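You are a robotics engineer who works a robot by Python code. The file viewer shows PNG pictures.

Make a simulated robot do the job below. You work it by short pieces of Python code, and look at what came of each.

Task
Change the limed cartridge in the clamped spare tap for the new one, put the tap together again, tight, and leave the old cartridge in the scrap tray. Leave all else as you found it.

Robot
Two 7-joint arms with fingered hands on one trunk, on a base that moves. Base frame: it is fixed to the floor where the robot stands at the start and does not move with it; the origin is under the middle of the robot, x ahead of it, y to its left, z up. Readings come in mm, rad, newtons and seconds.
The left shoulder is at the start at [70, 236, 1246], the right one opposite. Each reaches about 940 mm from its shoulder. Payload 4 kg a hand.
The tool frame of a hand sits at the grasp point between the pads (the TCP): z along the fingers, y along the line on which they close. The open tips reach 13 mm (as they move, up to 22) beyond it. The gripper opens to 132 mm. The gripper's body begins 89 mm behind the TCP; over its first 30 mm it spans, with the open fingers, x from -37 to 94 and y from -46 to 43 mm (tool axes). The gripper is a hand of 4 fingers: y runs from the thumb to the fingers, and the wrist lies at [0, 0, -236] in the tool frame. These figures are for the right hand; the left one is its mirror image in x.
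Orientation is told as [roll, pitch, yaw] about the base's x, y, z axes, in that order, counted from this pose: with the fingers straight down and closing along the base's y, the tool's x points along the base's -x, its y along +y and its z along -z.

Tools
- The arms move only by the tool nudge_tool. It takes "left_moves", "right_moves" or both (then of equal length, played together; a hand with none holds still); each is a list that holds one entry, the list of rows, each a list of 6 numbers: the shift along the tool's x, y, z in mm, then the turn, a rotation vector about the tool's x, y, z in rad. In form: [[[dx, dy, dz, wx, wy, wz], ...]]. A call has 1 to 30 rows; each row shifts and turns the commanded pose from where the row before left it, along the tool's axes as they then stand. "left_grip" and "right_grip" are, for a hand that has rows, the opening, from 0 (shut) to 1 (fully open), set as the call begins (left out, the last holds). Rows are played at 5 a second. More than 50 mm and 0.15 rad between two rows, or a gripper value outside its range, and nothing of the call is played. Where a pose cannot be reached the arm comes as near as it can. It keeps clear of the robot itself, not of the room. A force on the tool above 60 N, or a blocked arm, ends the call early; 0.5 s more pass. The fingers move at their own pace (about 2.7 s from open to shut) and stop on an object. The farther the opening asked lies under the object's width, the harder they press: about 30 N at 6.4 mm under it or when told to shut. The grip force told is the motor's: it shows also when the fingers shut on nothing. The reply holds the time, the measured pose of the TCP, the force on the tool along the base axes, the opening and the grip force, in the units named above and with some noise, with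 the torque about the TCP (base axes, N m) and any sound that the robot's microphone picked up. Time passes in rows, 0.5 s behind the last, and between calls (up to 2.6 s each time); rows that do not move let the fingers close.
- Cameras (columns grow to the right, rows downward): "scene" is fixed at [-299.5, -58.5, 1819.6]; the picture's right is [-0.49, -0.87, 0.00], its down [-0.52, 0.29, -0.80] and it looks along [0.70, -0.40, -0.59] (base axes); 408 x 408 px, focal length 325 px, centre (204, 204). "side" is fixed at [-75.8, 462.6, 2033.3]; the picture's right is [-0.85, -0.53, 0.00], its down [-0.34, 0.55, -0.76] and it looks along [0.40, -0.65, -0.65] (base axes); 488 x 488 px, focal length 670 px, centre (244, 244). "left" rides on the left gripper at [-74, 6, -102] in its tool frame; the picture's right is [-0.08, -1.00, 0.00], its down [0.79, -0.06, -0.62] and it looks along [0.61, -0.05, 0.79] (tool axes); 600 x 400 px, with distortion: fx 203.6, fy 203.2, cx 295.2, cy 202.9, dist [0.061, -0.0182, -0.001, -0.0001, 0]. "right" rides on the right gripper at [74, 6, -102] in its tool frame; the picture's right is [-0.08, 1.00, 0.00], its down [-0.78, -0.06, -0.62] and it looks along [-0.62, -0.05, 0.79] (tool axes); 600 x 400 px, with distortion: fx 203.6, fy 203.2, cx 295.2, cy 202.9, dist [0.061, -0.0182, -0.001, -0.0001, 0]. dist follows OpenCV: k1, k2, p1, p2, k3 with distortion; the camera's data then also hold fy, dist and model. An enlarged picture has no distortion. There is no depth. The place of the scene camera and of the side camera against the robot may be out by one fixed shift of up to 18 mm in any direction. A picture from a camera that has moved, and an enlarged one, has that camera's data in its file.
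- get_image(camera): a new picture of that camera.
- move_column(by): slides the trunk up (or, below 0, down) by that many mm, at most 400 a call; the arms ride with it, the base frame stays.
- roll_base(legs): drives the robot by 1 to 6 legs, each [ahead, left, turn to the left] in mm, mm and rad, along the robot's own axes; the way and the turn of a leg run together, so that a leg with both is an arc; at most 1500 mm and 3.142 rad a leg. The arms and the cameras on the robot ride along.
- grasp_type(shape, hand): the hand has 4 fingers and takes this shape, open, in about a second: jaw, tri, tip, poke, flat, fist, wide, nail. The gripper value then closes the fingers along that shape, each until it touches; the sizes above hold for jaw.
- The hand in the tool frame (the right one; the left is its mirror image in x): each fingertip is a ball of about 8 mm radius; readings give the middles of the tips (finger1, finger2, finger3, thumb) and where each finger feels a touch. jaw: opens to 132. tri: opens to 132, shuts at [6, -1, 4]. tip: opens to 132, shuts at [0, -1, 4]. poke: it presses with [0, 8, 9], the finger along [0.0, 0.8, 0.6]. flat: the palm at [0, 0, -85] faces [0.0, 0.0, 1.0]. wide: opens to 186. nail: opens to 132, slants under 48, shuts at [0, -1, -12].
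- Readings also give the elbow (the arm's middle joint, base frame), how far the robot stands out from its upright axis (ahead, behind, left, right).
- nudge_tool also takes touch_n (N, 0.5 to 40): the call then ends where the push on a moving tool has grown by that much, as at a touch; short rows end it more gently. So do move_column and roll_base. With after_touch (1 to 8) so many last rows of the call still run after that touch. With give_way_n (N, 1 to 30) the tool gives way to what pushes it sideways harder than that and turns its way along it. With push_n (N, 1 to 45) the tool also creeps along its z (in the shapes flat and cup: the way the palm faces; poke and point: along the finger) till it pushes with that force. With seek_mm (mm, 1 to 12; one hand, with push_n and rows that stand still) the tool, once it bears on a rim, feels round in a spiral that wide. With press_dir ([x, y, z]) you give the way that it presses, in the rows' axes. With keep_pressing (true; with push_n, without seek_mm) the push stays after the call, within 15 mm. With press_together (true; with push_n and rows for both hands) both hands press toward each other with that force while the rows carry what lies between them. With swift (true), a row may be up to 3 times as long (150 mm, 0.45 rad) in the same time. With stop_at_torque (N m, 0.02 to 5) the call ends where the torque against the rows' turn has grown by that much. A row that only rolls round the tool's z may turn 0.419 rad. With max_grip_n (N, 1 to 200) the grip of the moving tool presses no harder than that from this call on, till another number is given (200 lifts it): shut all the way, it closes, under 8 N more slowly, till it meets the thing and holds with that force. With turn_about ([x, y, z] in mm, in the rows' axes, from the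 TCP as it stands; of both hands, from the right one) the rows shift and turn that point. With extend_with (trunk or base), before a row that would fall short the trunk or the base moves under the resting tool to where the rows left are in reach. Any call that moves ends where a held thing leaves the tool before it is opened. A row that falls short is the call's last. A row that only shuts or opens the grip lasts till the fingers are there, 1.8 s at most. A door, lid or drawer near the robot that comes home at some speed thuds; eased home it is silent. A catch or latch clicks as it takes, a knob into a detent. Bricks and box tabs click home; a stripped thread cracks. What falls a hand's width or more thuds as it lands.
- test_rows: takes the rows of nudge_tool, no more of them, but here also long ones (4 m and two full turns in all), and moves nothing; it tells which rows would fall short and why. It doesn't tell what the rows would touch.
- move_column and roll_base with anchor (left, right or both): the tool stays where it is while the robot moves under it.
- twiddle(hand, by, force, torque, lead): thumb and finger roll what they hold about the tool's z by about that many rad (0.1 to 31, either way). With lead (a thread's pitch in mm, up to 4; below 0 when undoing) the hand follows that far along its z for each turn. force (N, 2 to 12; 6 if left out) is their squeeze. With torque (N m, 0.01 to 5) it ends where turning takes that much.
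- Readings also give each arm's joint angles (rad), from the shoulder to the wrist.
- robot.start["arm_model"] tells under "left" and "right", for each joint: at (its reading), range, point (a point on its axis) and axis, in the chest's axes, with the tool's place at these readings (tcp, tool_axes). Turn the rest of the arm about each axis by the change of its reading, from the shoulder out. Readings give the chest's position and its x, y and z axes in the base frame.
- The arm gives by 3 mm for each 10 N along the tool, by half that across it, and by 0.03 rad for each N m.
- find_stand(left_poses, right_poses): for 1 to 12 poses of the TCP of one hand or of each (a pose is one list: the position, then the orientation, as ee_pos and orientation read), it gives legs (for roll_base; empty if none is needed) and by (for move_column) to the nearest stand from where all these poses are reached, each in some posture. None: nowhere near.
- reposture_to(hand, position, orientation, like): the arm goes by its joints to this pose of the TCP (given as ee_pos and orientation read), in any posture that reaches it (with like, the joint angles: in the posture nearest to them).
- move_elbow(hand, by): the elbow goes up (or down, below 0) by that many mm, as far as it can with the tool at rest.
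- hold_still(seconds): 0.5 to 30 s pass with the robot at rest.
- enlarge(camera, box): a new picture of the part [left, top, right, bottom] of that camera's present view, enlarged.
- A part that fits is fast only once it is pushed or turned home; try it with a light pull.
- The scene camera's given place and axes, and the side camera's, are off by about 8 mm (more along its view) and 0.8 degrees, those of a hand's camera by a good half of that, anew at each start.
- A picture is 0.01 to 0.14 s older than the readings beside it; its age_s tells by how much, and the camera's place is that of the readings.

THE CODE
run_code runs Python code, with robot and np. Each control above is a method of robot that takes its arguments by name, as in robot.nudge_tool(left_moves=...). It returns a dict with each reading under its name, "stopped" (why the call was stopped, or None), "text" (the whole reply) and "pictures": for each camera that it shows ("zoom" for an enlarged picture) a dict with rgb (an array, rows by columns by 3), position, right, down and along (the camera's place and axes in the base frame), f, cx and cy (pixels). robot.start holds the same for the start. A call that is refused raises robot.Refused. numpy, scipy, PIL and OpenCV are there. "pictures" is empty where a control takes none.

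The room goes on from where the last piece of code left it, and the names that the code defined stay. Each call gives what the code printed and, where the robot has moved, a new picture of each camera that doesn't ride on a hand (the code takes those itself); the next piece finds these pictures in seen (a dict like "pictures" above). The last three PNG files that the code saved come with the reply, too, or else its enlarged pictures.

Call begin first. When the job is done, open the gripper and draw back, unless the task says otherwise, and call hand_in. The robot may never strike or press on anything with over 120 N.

Request:
begin()

```text
The code runs in /workdir/runs/start0.
t: 0.0
left_ee_pos: [409.4, 41.7, 1182.6]
left_orientation: [0.003, 0.002, 0.001]
left_force: [0.0, 0.3, 0.3]
left_ft_torque: [-0.02, 0.01, 0.01]
left_width: 131.9
left_grasp_force: 0.1
left_shape: jaw
left_fingertips: [[-23.3, 74.1, 4.6], [0.7, 73.3, 5.1], [23.8, 74.1, 5.1], [0.4, -75.8, 4.3]]
left_joint angles: [2.346, 0.34, -1.674, 1.929, -1.461, 0.737, -1.55]
left_elbow: [315.4, 321.3, 1477.0]
right_ee_pos: [471.7, -405.1, 1174.5]
right_orientation: [0.002, 0.003, 0.0]
right_force: [-0.1, -0.1, 0.1]
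right_ft_torque: [0.01, -0.02, 0.0]
right_width: 131.7
right_grasp_force: 0.1
right_shape: jaw
right_fingertips: [[22.5, 74.1, 5.4], [0.2, 73.8, 5.2], [-22.9, 73.7, 4.9], [0.1, -74.8, 2.8]]
right_joint angles: [-0.239, 2.498, 0.264, 1.805, -1.18, 0.827, 0.656]
right_elbow: [164.1, -436.3, 1513.5]
trunk travel left (down, up): [-725.0, 215.0]
robot x, y, heading: [2.4, -1.1, 0.001]
stands out: [527.0, 288.0, 381.0, 520.0]
chest position: [2.7, -1.1, 1244.9]
chest axes: [[1.0, 0.0, -0.0029], [0.0, 1.0, 0.001], [0.0029, -0.001, 1.0]]
at 0 s; pictures: scene, side
```

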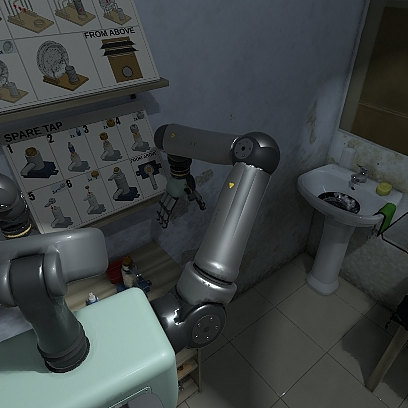

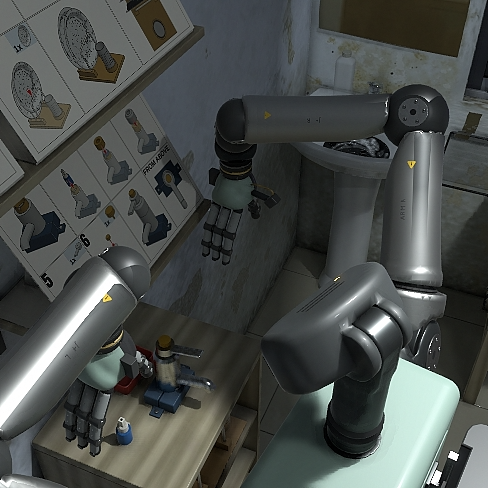

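```python
from PIL import Image
import numpy as np
def save(p,name,scale=1):
    im=Image.fromarray(p['rgb'])
    if scale!=1: im=im.resize((int(im.width*scale),int(im.height*scale)),Image.LANCZOS)
    im.save(name)
r=robot.enlarge(camera='scene',box=[0,100,180,240]); save(r['pictures']['zoom'],'a.png'); print(r['text'])
r=robot.enlarge(camera='side',box=[90,310,230,450]); save(r['pictures']['zoom'],'b.png')
r=robot.get_image(camera='left'); save(r['pictures']['left'],'c.png',2); print(r['text'])
print(robot.start.keys())
```

```text
2.27 times; it has an f, cx and cy of its own
taken
dict_keys(['stopped', 'text', 't', 'left_ee_pos', 'left_orientation', 'left_force', 'left_ft_torque', 'left_width', 'left_grasp_force', 'left_shape', 'left_fingertips', 'left_joint angles', 'left_elbow', 'right_ee_pos', 'right_orientation', 'right_force', 'right_ft_torque', 'right_width', 'right_grasp_force', 'right_shape', 'right_fingertips', 'right_joint angles', 'right_elbow', 'trunk travel left (down, up)', 'robot x, y, heading', 'stands out', 'chest position', 'chest axes', 'pictures', 'arm_model'])
at 0 s; pictures: a.png, b.png, c.png
```

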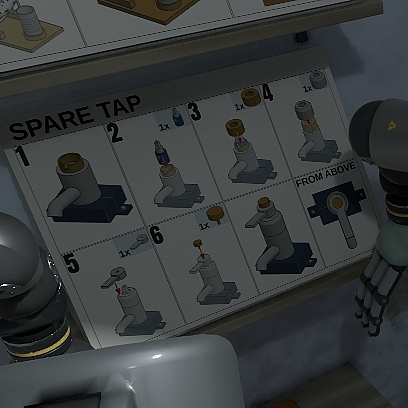

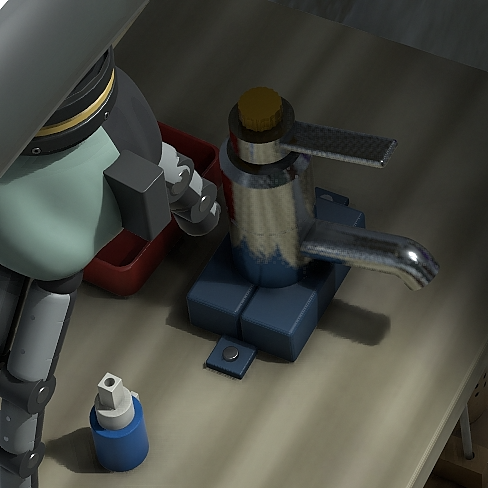

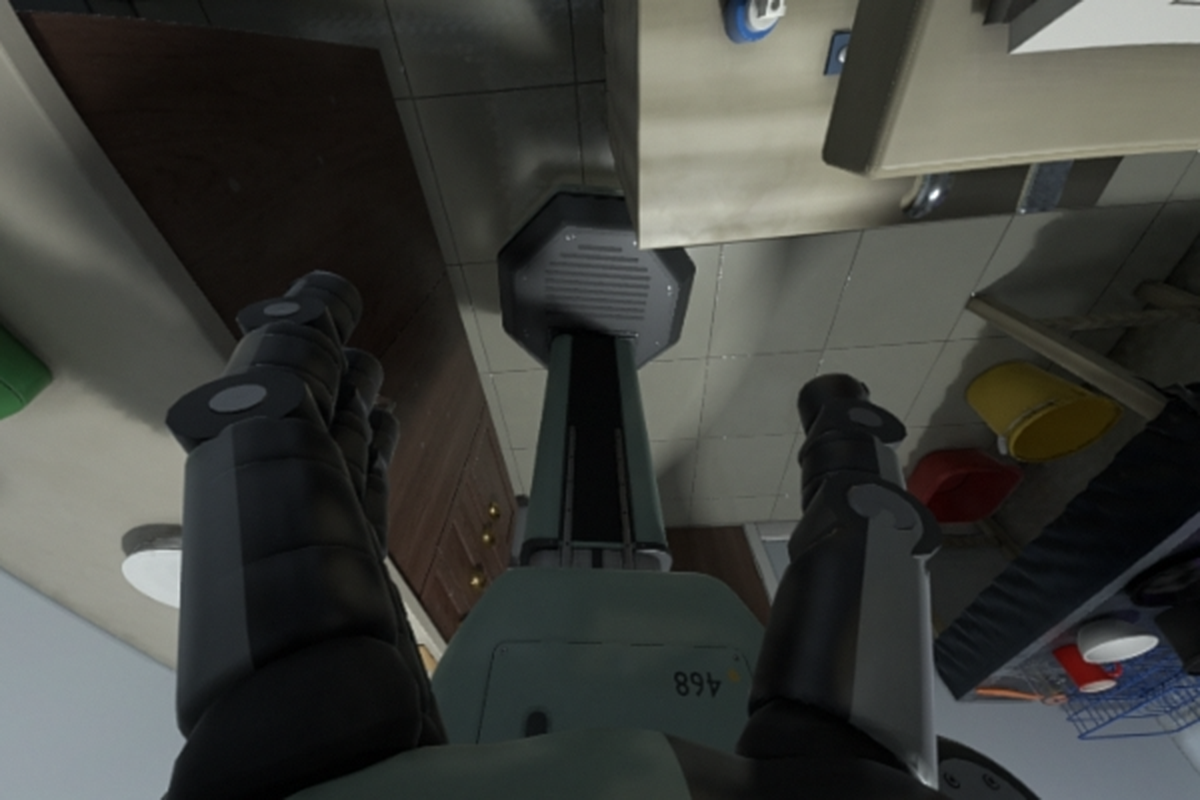

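```python
r=robot.enlarge(camera='scene',box=[0,125,85,210]); save(r['pictures']['zoom'],'a.png',2); print(r['text'])
r=robot.enlarge(camera='scene',box=[80,110,165,195]); save(r['pictures']['zoom'],'b.png',2)
r=robot.enlarge(camera='scene',box=[25,160,125,240]); save(r['pictures']['zoom'],'c.png',2)
```

```text
4.80 times; it has an f, cx and cy of its own
at 0 s; pictures: a.png, b.png, c.png
```

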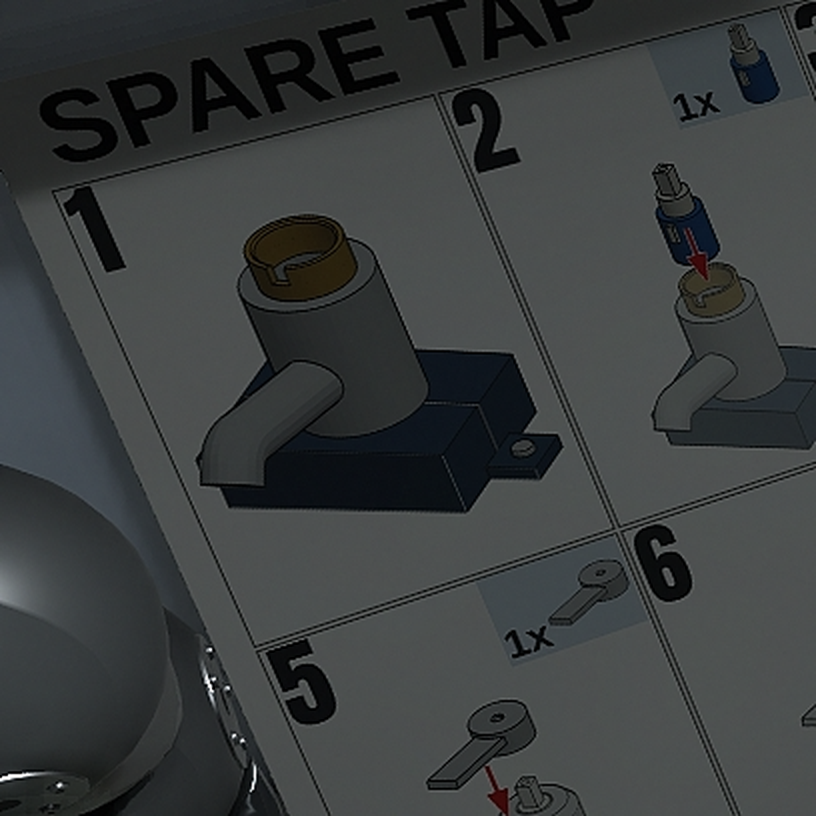

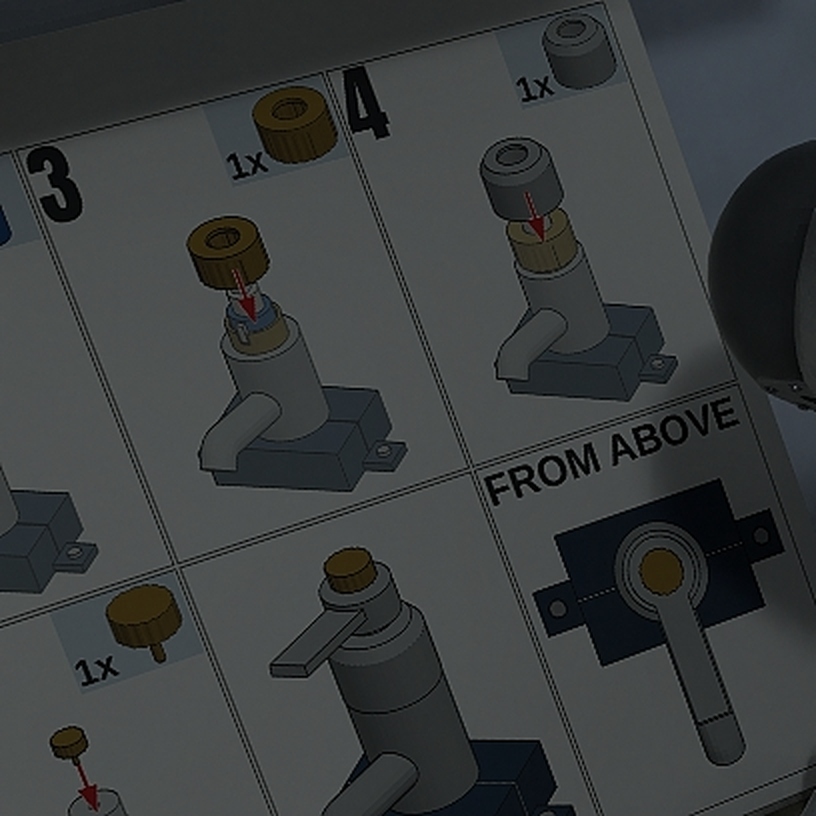

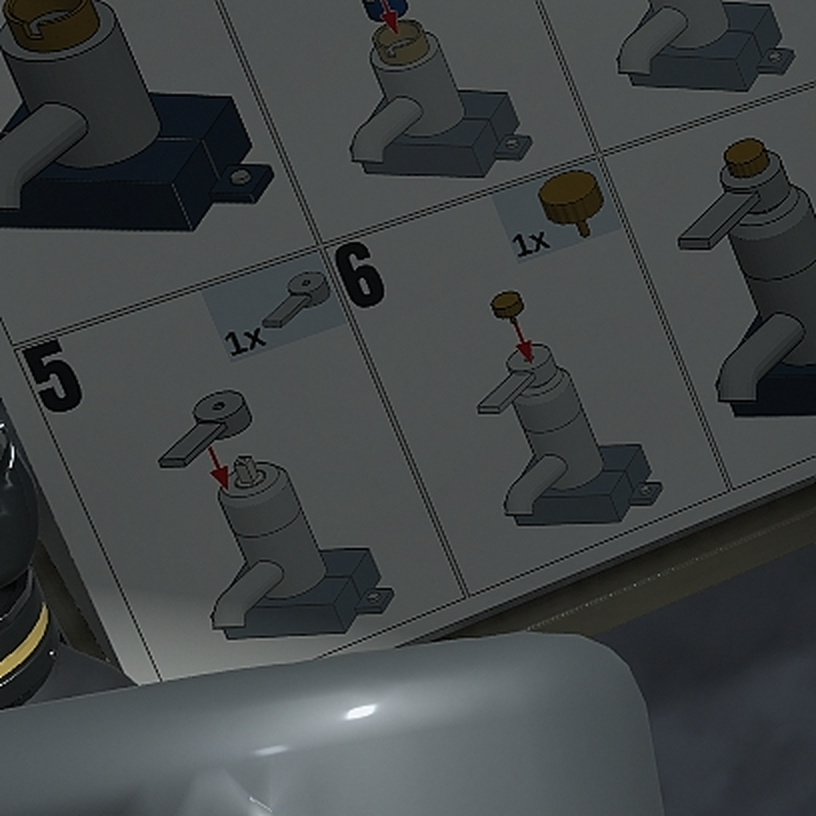

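```python
r=robot.enlarge(camera='side',box=[0,130,120,270]); save(r['pictures']['zoom'],'a.png',2); print(r['text'])
r=robot.enlarge(camera='side',box=[80,90,210,260]); save(r['pictures']['zoom'],'b.png',2)
r=robot.get_image(camera='right'); save(r['pictures']['right'],'c.png',2); print(r['text'])
print(robot.start['arm_model'])
print({k:v for k,v in r['pictures']['right'].items() if k!='rgb'})
```

```text
3.49 times; it has an f, cx and cy of its own
taken
{'left': {'at': [2.34555, 0.34069, -1.67429, 1.92807, -1.45997, 0.73688, -1.55038], 'range': [[-1.15192, 2.96706], [-0.40143, 2.56563], [-2.56563, 2.56563], [0.03491, 2.51327], [-1.46608, 1.46608], [-2.00713, 2.00713], [-3.00197, 3.00197]], 'point': [[66.3, 163.6, 0.3], [66.3, 236.8, 0.2], [136.3, 271.7, 69.1], [309.3, 323.7, 234.8], [347.9, 44.4, 233.4], [400.9, 43.3, 175.5], [401.1, 43.3, 120.5]], 'axis': [[0.0, -1.0, 0.001], [-0.7016, 0.0007, 0.7126], [-0.6716, -0.3348, -0.6609], [0.6732, 0.0967, -0.7331], [-0.7374, 0.0141, -0.6753], [0.0198, 0.9998, -0.0008], [-0.0045, 0.0009, 1.0]], 'slides': [False, False, False, False, False, False, False], 'tcp': [401.9, 43.1, -60.8], 'tool_axes': [[-1.0, -0.0006, -0.0045], [-0.0006, 1.0, -0.0009], [0.0045, -0.0009, -1.0]]}, 'right': {'at': [-0.23981, 2.49687, 0.26267, 1.80519, -1.18002, 0.82764, 0.65555], 'range': [[-1.15192, 2.96706], [-0.40143, 2.56563], [-2.56563, 2.56563], [0.03491, 2.51327], [-1.46608, 1.46608], [-2.00713, 2.00713], [-3.00197, 3.00197]], 'point': [[66.3, -161.0, 0.6], [66.3, -234.2, 0.7], [85.9, -296.7, 81.8], [162.1, -436.2, 268.5], [428.5, -357.4, 220.6], [464.0, -403.2, 167.7], [464.3, -403.3, 112.7]], 'axis': [[0.0, -1.0, 0.001], [-0.9721, 0.0002, 0.2347], [0.1876, -0.6001, 0.7776], [-0.1162, 0.7725, 0.6243], [0.4089, -0.5356, 0.7389], [0.7926, 0.6097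, 0.0032], [0.0049, -0.001, -1.0]], 'slides': [False, False, False, False, False, False, False], 'tcp': [465.2, -403.5, -68.6], 'tool_axes': [[-1.0, -0.0001, -0.0049], [-0.0001, 1.0, -0.001], [0.0049, -0.001, -1.0]]}}
{'position': array([ 399.4, -399.6, 1274. ]), 'right': array([0.0767, 0.9971, 0.0016]), 'down': array([ 0.7861, -0.0615,  0.6151]), 'along': array([ 0.6133, -0.0459, -0.7885]), 'f': 203.6, 'cx': 295.2, 'cy': 202.9, 'fy': 203.2, 'dist': array([ 0.061 , -0.0182, -0.001 , -0.0001,  0.    ]), 'model': 'radial', 'age_s': 0.028}
at 0 s; pictures: a.png, b.png, c.png
```

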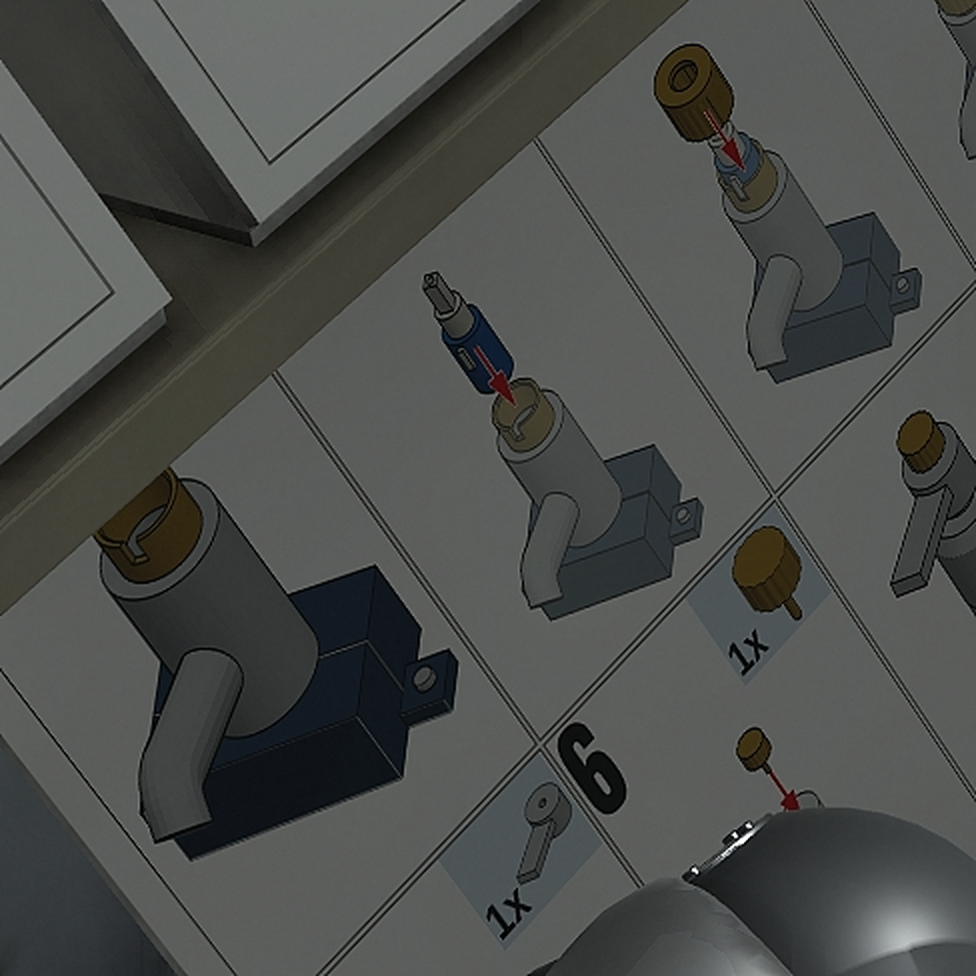

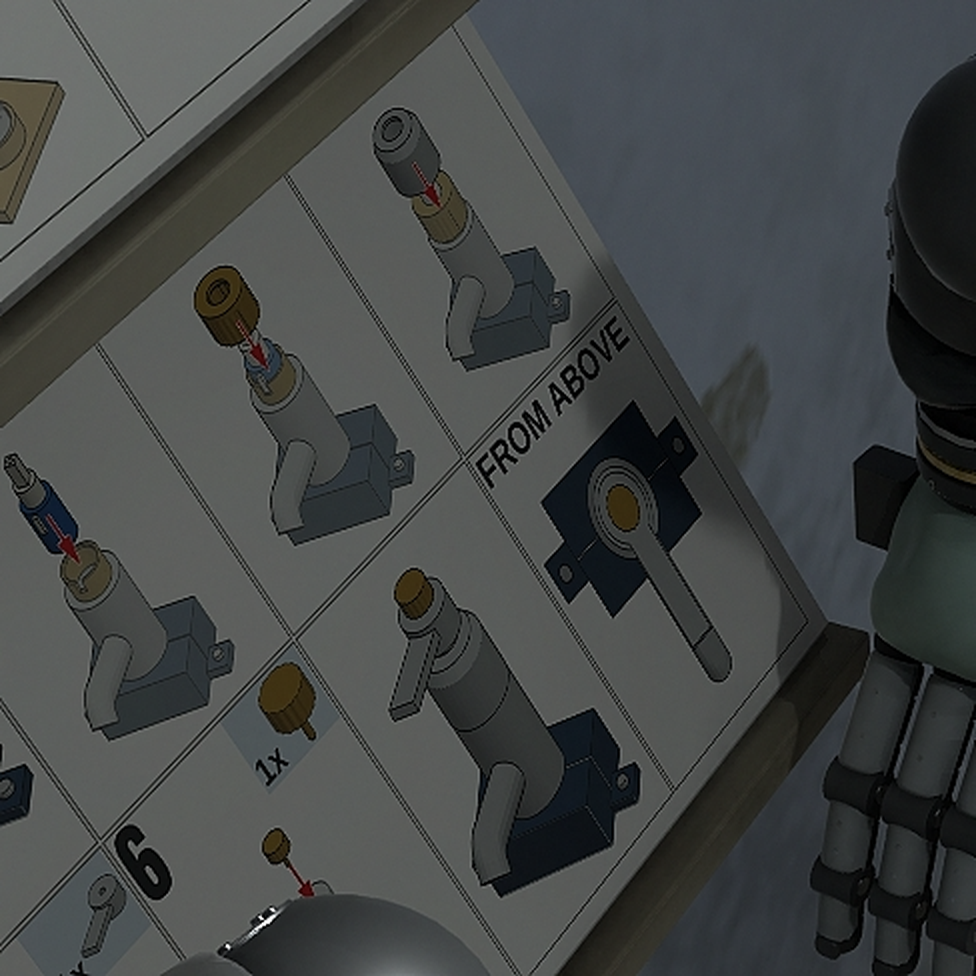

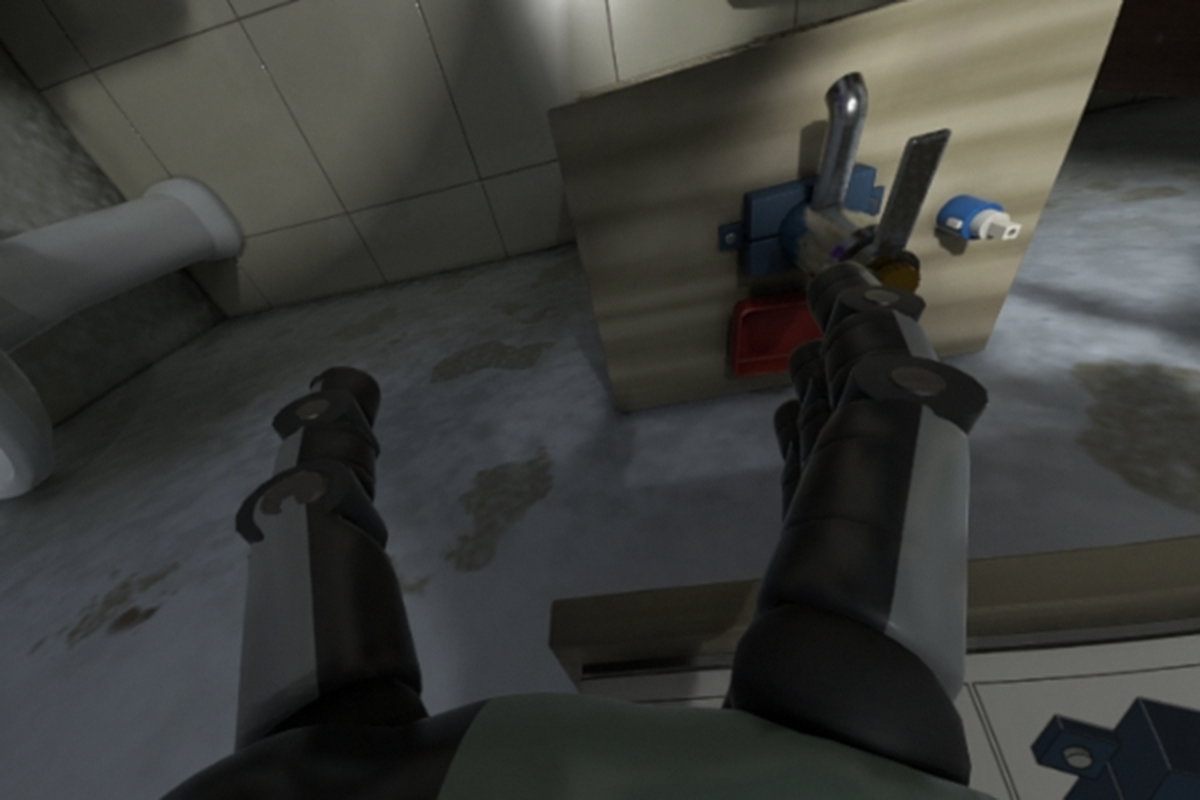

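```python
import cv2
from scipy.spatial.transform import Rotation as Rot
R0=np.diag([-1.,1,-1])
def ori2R(o): return Rot.from_euler('xyz',o).as_matrix()@R0
def R2ori(R): return Rot.from_matrix(R@R0.T).as_euler('xyz')
def ray(p,u,v):
    if 'dist' in p and p.get('dist') is not None and np.any(p['dist']):
        K=np.array([[p['f'],0,p['cx']],[0,p.get('fy',p['f']),p['cy']],[0,0,1]])
        x,y=cv2.undistortPoints(np.array([[[u,v]]],float),K,np.array(p['dist'],float))[0,0]
    else:
        x=(u-p['cx'])/p['f']; y=(v-p['cy'])/p.get('fy',p['f'])
    d=x*np.array(p['right'])+y*np.array(p['down'])+np.array(p['along'])
    return np.array(p['position'],float),d/np.linalg.norm(d)
def proj(p,X):
    d=np.array(X,float)-p['position']; x=d@p['right']/(d@p['along']); y=d@p['down']/(d@p['along'])
    if 'dist' in p and p.get('dist') is not None and np.any(p['dist']):
        k1,k2,p1,p2,k3=p['dist']; r2=x*x+y*y; s=1+k1*r2+k2*r2*r2+k3*r2**3
        x,y=x*s+2*p1*x*y+p2*(r2+2*x*x), y*s+p1*(r2+2*y*y)+2*p2*x*y
    return np.array([p['cx']+p['f']*x,p['cy']+p.get('fy',p['f'])*y])
def tri(*obs):
    A=np.zeros((3,3));b=np.zeros(3);rs=[]
    for p,u,v in obs:
        o,d=ray(p,u,v);M=np.eye(3)-np.outer(d,d);A+=M;b+=M@o;rs.append((o,M))
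    X=np.linalg.solve(A,b)
    return X,[round(float(np.linalg.norm(M@(X-o))),2) for o,M in rs]
def onz(p,u,v,z):
    o,d=ray(p,u,v);return o+d*(z-o[2])/d[2]
def zoom(cam,box,name=None,scale=1):
    p=robot.enlarge(camera=cam,box=[int(b) for b in box])['pictures']['zoom']
    if name: save(p,name,scale)
    return p
np.set_printoptions(precision=3,suppress=True)
zs=zoom('side',[100,320,230,450],'a.png',2)
zr=zoom('right',[340,10,540,210],'b.png',2)
zc=zoom('scene',[70,240,170,340],'c.png',2)
for z in (zs,zr,zc): print({k:v for k,v in z.items() if k!='rgb'},z['rgb'].shape)
```

```text
{'position': array([ -75.8,  462.6, 2033.3]), 'right': array([-0.85 , -0.527,  0.   ]), 'down': array([-0.343,  0.553, -0.759]), 'along': array([ 0.401, -0.645, -0.651]), 'f': 2516.5, 'cx': 540.6, 'cy': -285.3, 'age_s': 0.038} (488, 488, 3)
{'position': array([ 399.4, -399.6, 1274. ]), 'right': array([0.077, 0.997, 0.002]), 'down': array([ 0.786, -0.061,  0.615]), 'along': array([ 0.613, -0.046, -0.788]), 'f': 418.6, 'cx': 15.6, 'cy': 381.0, 'age_s': 0.028} (396, 600, 3)
{'position': array([-299.5,  -58.5, 1819.6]), 'right': array([-0.494, -0.869,  0.   ]), 'down': array([-0.517,  0.294, -0.804]), 'along': array([ 0.699, -0.398, -0.595]), 'f': 1327.1, 'cx': 546.7, 'cy': -146.9, 'age_s': 0.027} (408, 408, 3)
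at 0 s; pictures: a.png, b.png, c.png
```

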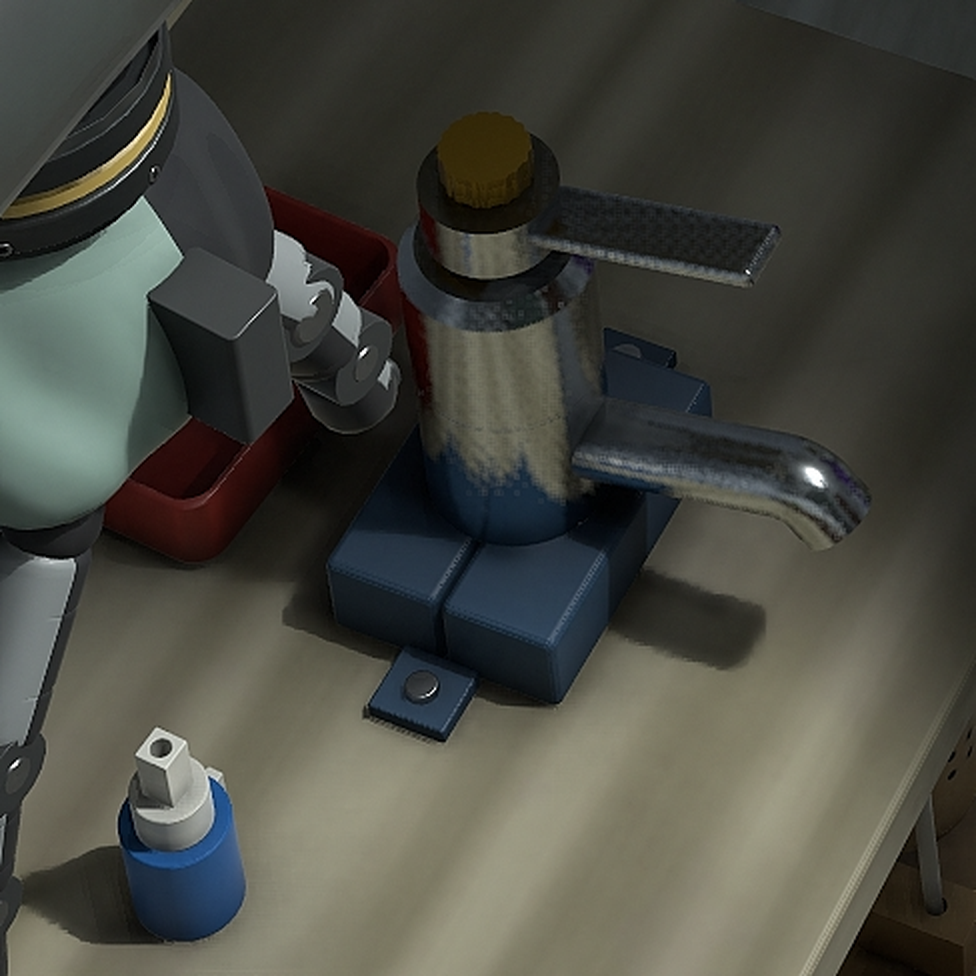

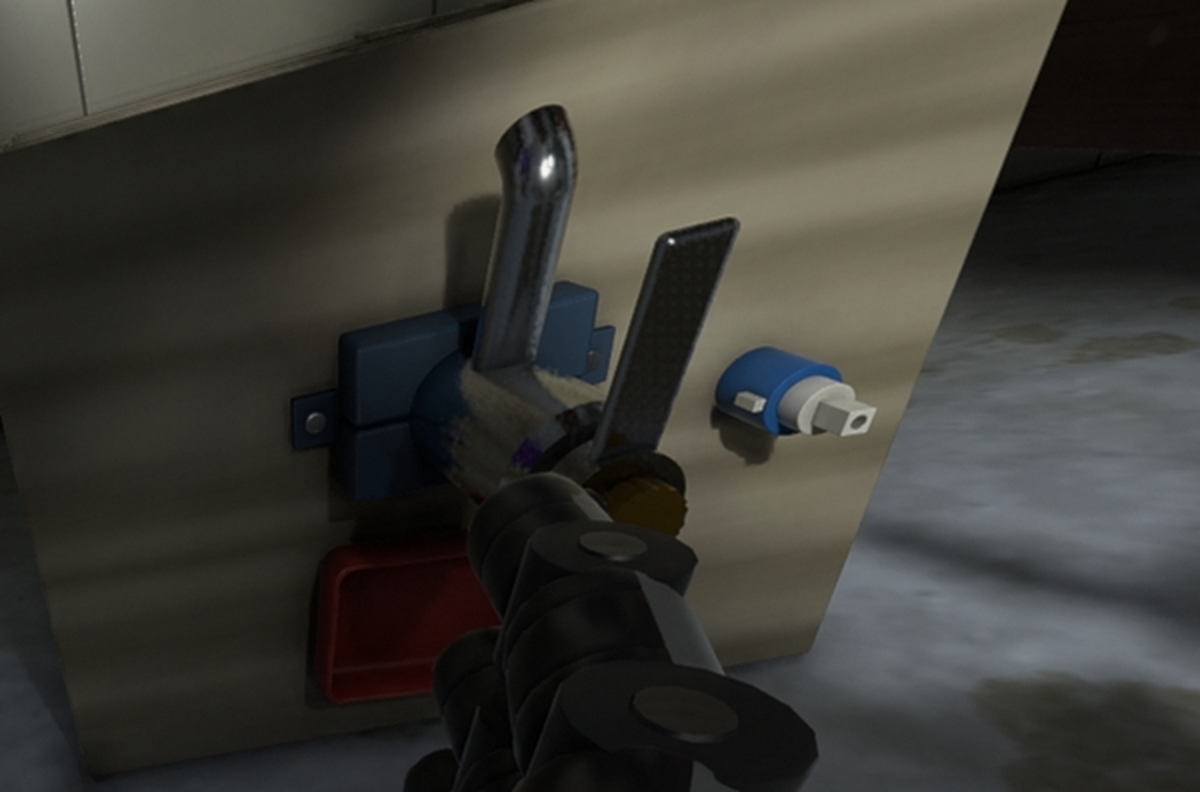

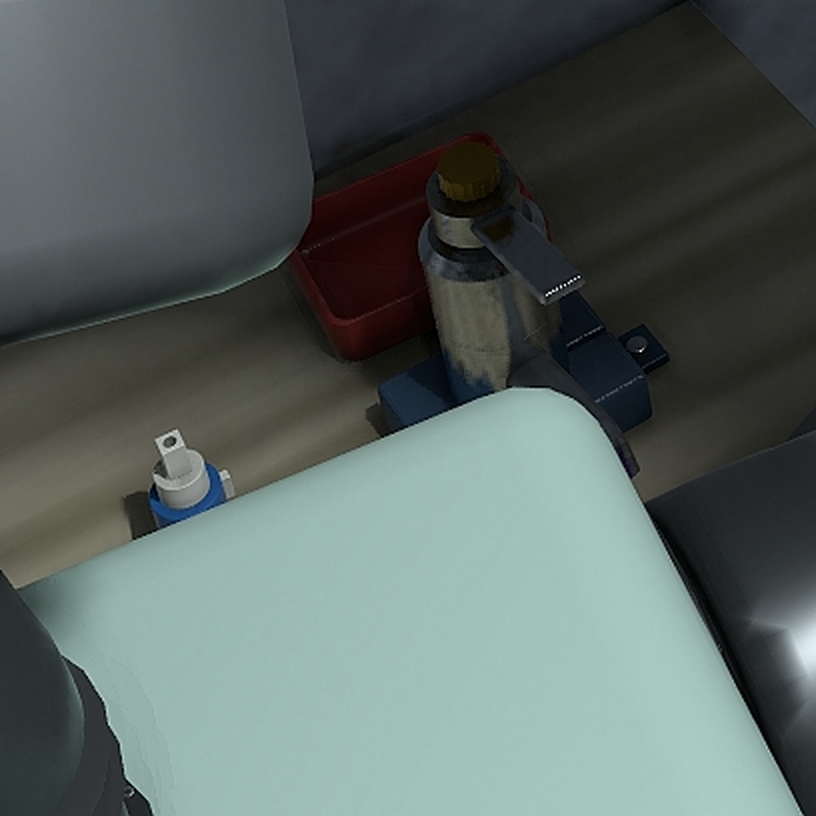

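```python
def T(*obs): return tri(*[(p,u/2,v/2) for p,u,v in obs])
print('cart top',T((zs,161,746),(zr,859,420),(zc,170,440)))
print('screw top',T((zs,484,146),(zr,648,510),(zc,468,162)))
print('screw top sc',T((zs,484,146),(zc,468,162)))
print('right clamp bolt',T((zs,626,352),(zr,315,423),(zc,637,344)))
print('left clamp bolt',T((zs,421,685),(zr,594,358)))
print('lever tip L',T((zs,750,277),(zr,738,220),(zc,546,297)))
print('lever tip R',T((zs,779,228),(zr,667,239),(zc,582,277)))
print('spout tip',T((zs,850,520),(zr,545,110)))
print('tray corner',T((zs,385,245),(zr,335,555)))
for name,(u,v) in dict(bench_far_right=(90,775),bench_near_right=(0,150),bench_far_left=(808,652),benchleft=(1065,5),benchnear=(540,0)).items():
    print(name,onz(zr,u/2,v/2,850))
```

```text
cart top (array([527.036, -69.559, 911.561]), [11.24, 5.06, 13.6])
screw top (array([ 518.749, -212.819, 1010.966]), [13.0, 4.69, 12.23])
screw top sc (array([ 541.67 , -226.541,  982.951]), [9.19, 9.19])
right clamp bolt (array([ 530.704, -275.325,  849.463]), [13.14, 5.27, 14.04])
left clamp bolt (array([ 513.245, -148.612,  861.506]), [5.19, 5.19])
lever tip L (array([ 437.598, -216.689, 1006.512]), [11.01, 4.66, 12.73])
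lever tip R (array([ 440.545, -233.619, 1006.386]), [11.09, 4.46, 12.62])
spout tip (array([ 418.191, -224.48 ,  917.865]), [5.67, 5.67])
tray corner (array([ 601.247, -256.55 ,  877.228]), [12.07, 12.07])
bench_far_right [ 742.86  -386.983  850.   ]
bench_near_right [ 411.658 -412.647  850.   ]
bench_far_left [683.349  33.932 850.   ]
benchleft [398.521  -7.728 850.   ]
benchnear [ 381.911 -205.737  850.   ]
at 0 s; pictures: none, as the robot has not moved
```

```python
z1=zoom('side',[130,150,250,270],'a.png',2)
z2=zoom('right',[250,250,450,400],'b.png',2)
z3=zoom('scene',[110,150,210,250],'c.png',2)
```

```text
at 0 s; pictures: a.png, b.png, c.png
```

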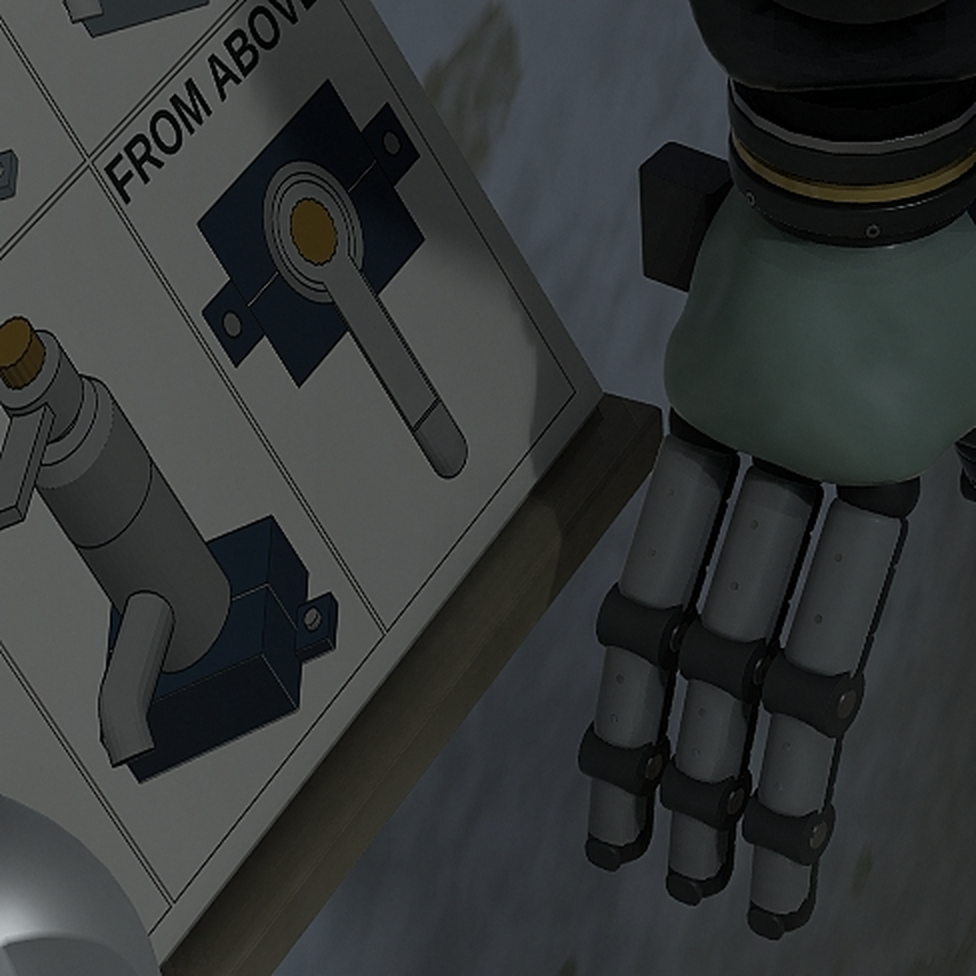

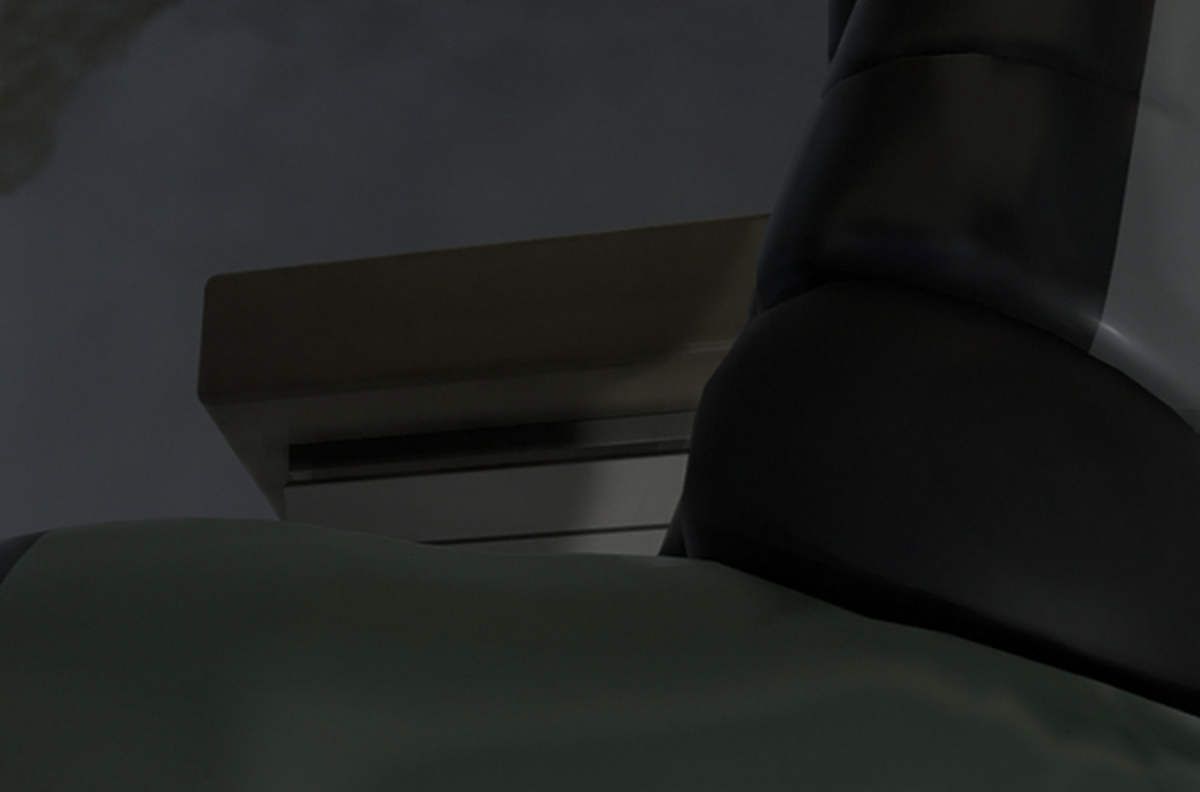

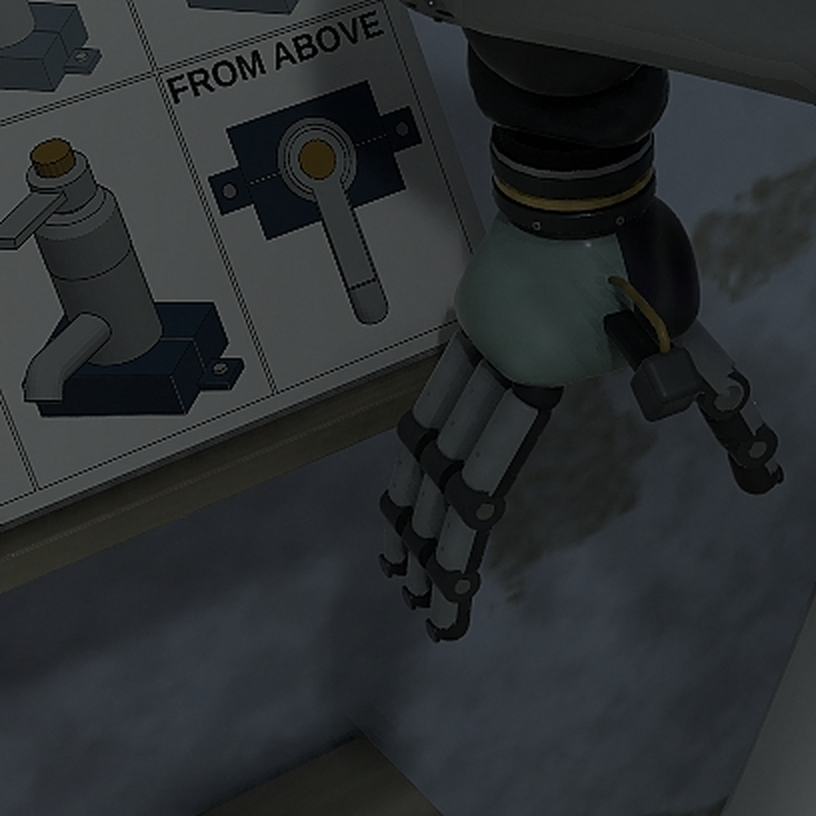

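```python
print('ledge front top corner',T((z1,660,410),(z2,198,395)))
print('sheet corner',T((z1,604,395),(z2,286,484)))
print('sheet inner', T((z1,384,635),(z3,274,392)), T((z1,173,902),(z3,36,489)), T((z1,91,162),(z3,157,72)))
S={'r':robot.start}
def upd(r):
    S['r']=r; return r
def pose(h,r=None):
    r=r or S['r']; return np.array(r[h+'_ee_pos'],float),ori2R(r[h+'_orientation'])
def brief(r,h='right'):
    keys=['t',h+'_ee_pos',h+'_orientation',h+'_force',h+'_ft_torque',h+'_width',h+'_grasp_force']
    print(' | '.join(f"{k.replace(h+'_','')}: {r.get(k)}" for k in keys),'| stopped:',r['stopped'])
    for k in r:
        if k not in robot.start and (not k.startswith('left' if h=='right' else 'right')): print('   ',k,':',r[k])
def mkrows(p0,Ra,p1,Rb,step=40,astep=0.13,n=None):
    rv=Rot.from_matrix(Ra.T@Rb).as_rotvec()
    if n is None: n=max(1,int(np.ceil(max(np.linalg.norm(p1-p0)/step,np.linalg.norm(rv)/astep))))
    rows=[];Rk=Ra.copy();dR=Rot.from_rotvec(rv/n).as_matrix()
    for k in range(n):
        rows.append([*map(float,Rk.T@(p1-p0)/n),*map(float,rv/n)]);Rk=Rk@dR
    return rows
print(robot.test_rows(right_moves=[mkrows(*pose('right'),np.array([470,-220,1130.]),ori2R([0,0,0]))])['text'])
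print(robot.test_rows(right_moves=[mkrows(*pose('right'),np.array([520,-213,1000.]),ori2R([0,0,0]))])['text'])
```

```text
ledge front top corner (array([ 555.818, -427.88 , 1212.739]), [2.73, 2.73])
sheet corner (array([ 565.075, -417.1  , 1220.375]), [2.9, 2.9])
sheet inner (array([ 562.206, -321.321, 1204.247]), [8.31, 8.31]) (array([ 544.846, -217.979, 1205.82 ]), [8.42, 8.42]) (array([ 629.342, -312.102, 1320.943]), [8.41, 8.41])
every row is in reach
right fingertips at the last pose, as now bent (base frame): [[446.0, -146.0, 1124.0], [469.0, -146.0, 1124.0], [492.0, -146.0, 1124.0], [469.0, -295.0, 1125.0]]
every row is in reach
right fingertips at the last pose, as now bent (base frame): [[497.0, -139.0, 994.0], [520.0, -139.0, 994.0], [543.0, -139.0, 994.0], [520.0, -288.0, 996.0]]
at 0 s; pictures: scene, side
```

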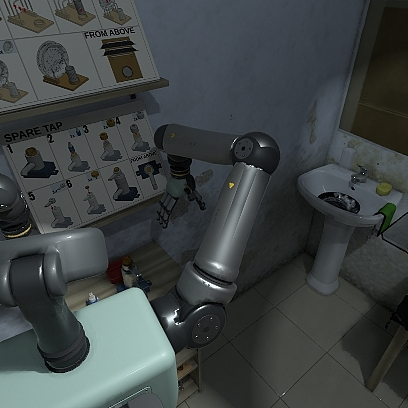

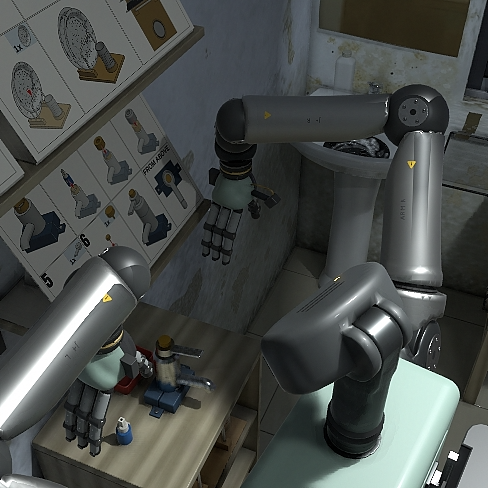

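```python
zl=zoom('left',[300,0,600,200],'a.png',2)
print({k:v for k,v in zl.items() if k!='rgb'})
z4=zoom('side',[0,230,160,390],'b.png',2)
z5=zoom('scene',[0,170,120,290],'c.png',2)
```

```text
{'position': array([ 482.9,   47. , 1283. ]), 'right': array([ 0.077, -0.997, -0.001]), 'down': array([-0.784, -0.061,  0.618]), 'along': array([-0.616, -0.047, -0.786]), 'f': 407.7, 'cx': -5.9, 'cy': 400.4, 'age_s': 0.05}
at 0 s; pictures: a.png, b.png, c.png
```

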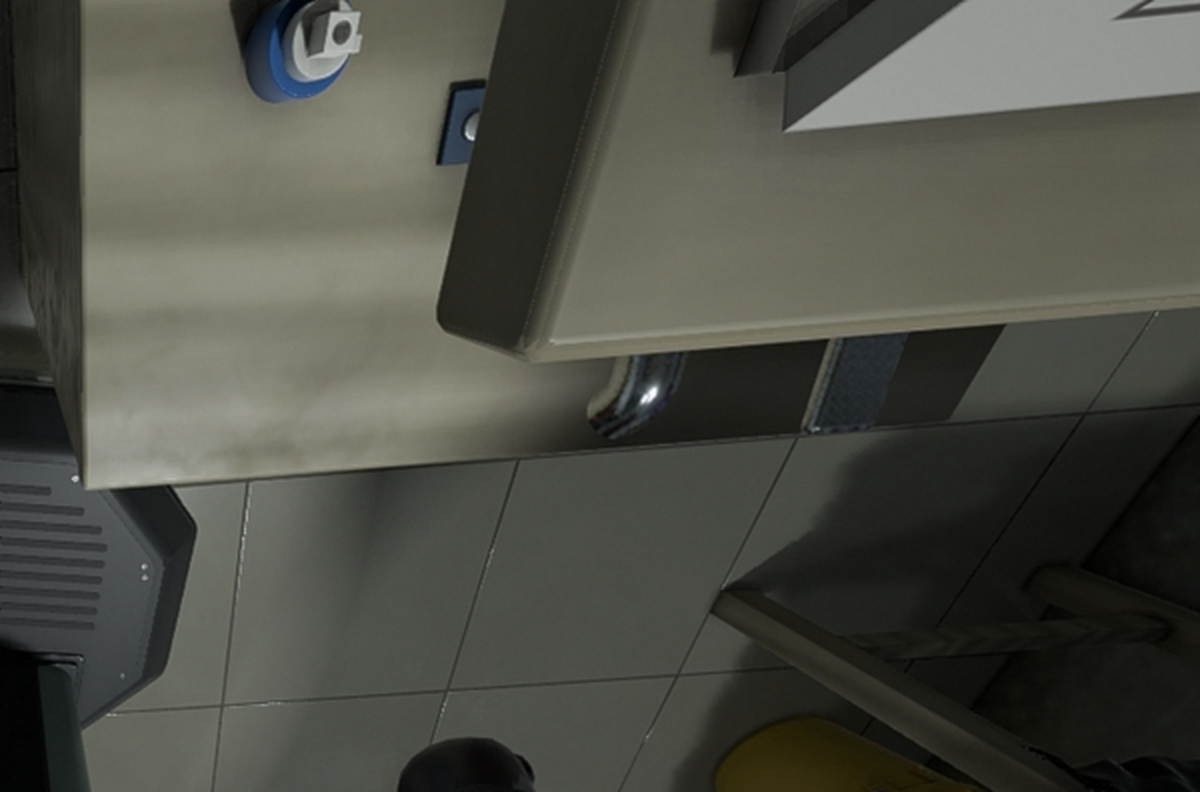

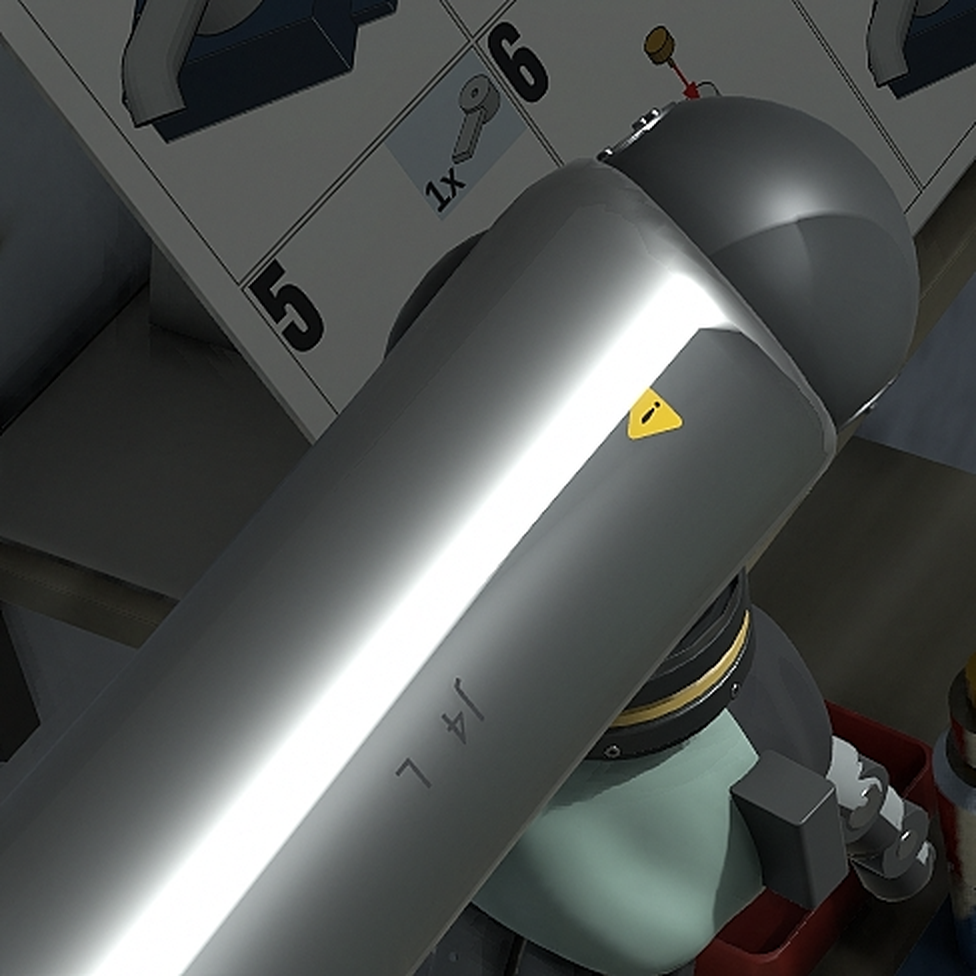

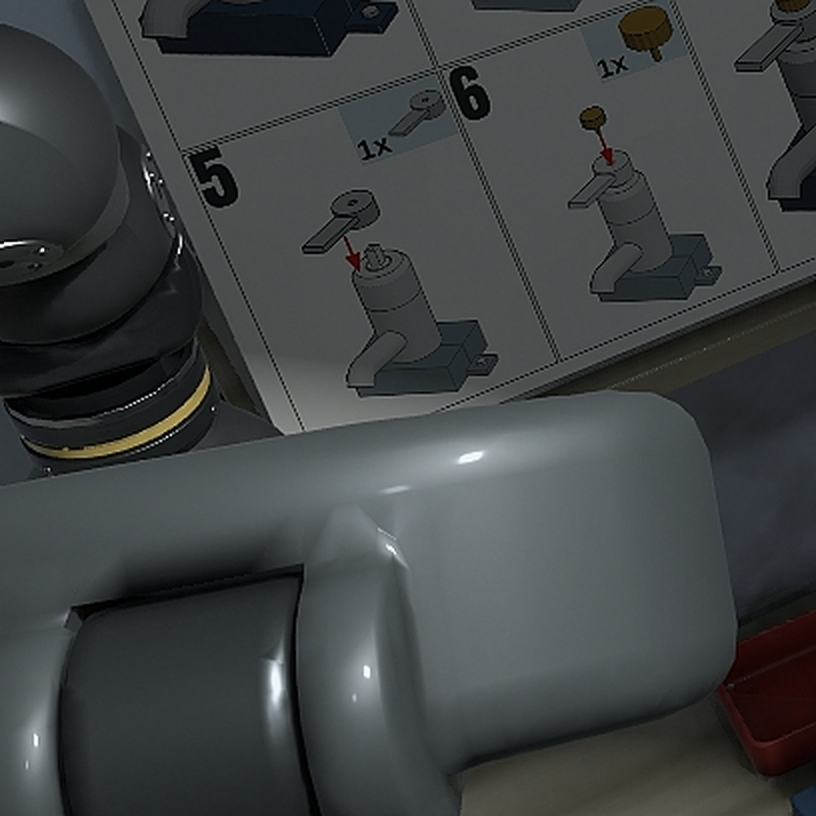

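```python
for z in (1200,1212,1225):
    print(z,onz(zl,530/2,358/2,z),onz(zl,1195/2,303/2,z), onz(z2,198/2,395/2,z),onz(z2,760/2,338/2,z))
print('cart top',T((zl,341,32),(zr,859,420)))
print('lever tip L',T((zl,808,431),(zr,738,220)))
print('lever tip R',T((zl,874,426),(zr,667,239)))
print('left bolt',T((zl,476,125),(zr,594,358)))
print('bench corner',onz(zl,86/2,488/2,850))
```

```text
1200 [ 472.626   -3.006 1200.   ] [ 481.243  -58.839 1200.   ] [ 581.192 -430.792 1200.   ] [ 568.926 -347.952 1200.   ]
1212 [ 474.112    4.224 1212.   ] [ 481.483  -43.537 1212.   ] [ 551.712 -425.734 1212.   ] [ 541.435 -356.327 1212.   ]
1225 [ 475.721   12.056 1225.   ] [ 481.742  -26.96  1225.   ] [ 519.776 -420.254 1225.   ] [ 511.654 -365.401 1225.   ]
cart top (array([525.74 , -66.168, 915.353]), [0.77, 0.77])
lever tip L (array([ 436.606, -213.812, 1010.579]), [0.39, 0.39])
lever tip R (array([ 439.593, -231.861, 1011.943]), [0.18, 0.18])
left bolt (array([ 509.268, -147.701,  856.442]), [0.09, 0.09])
bench corner [353.501 -13.53  850.   ]
at 0 s; pictures: none, as the robot has not moved
```

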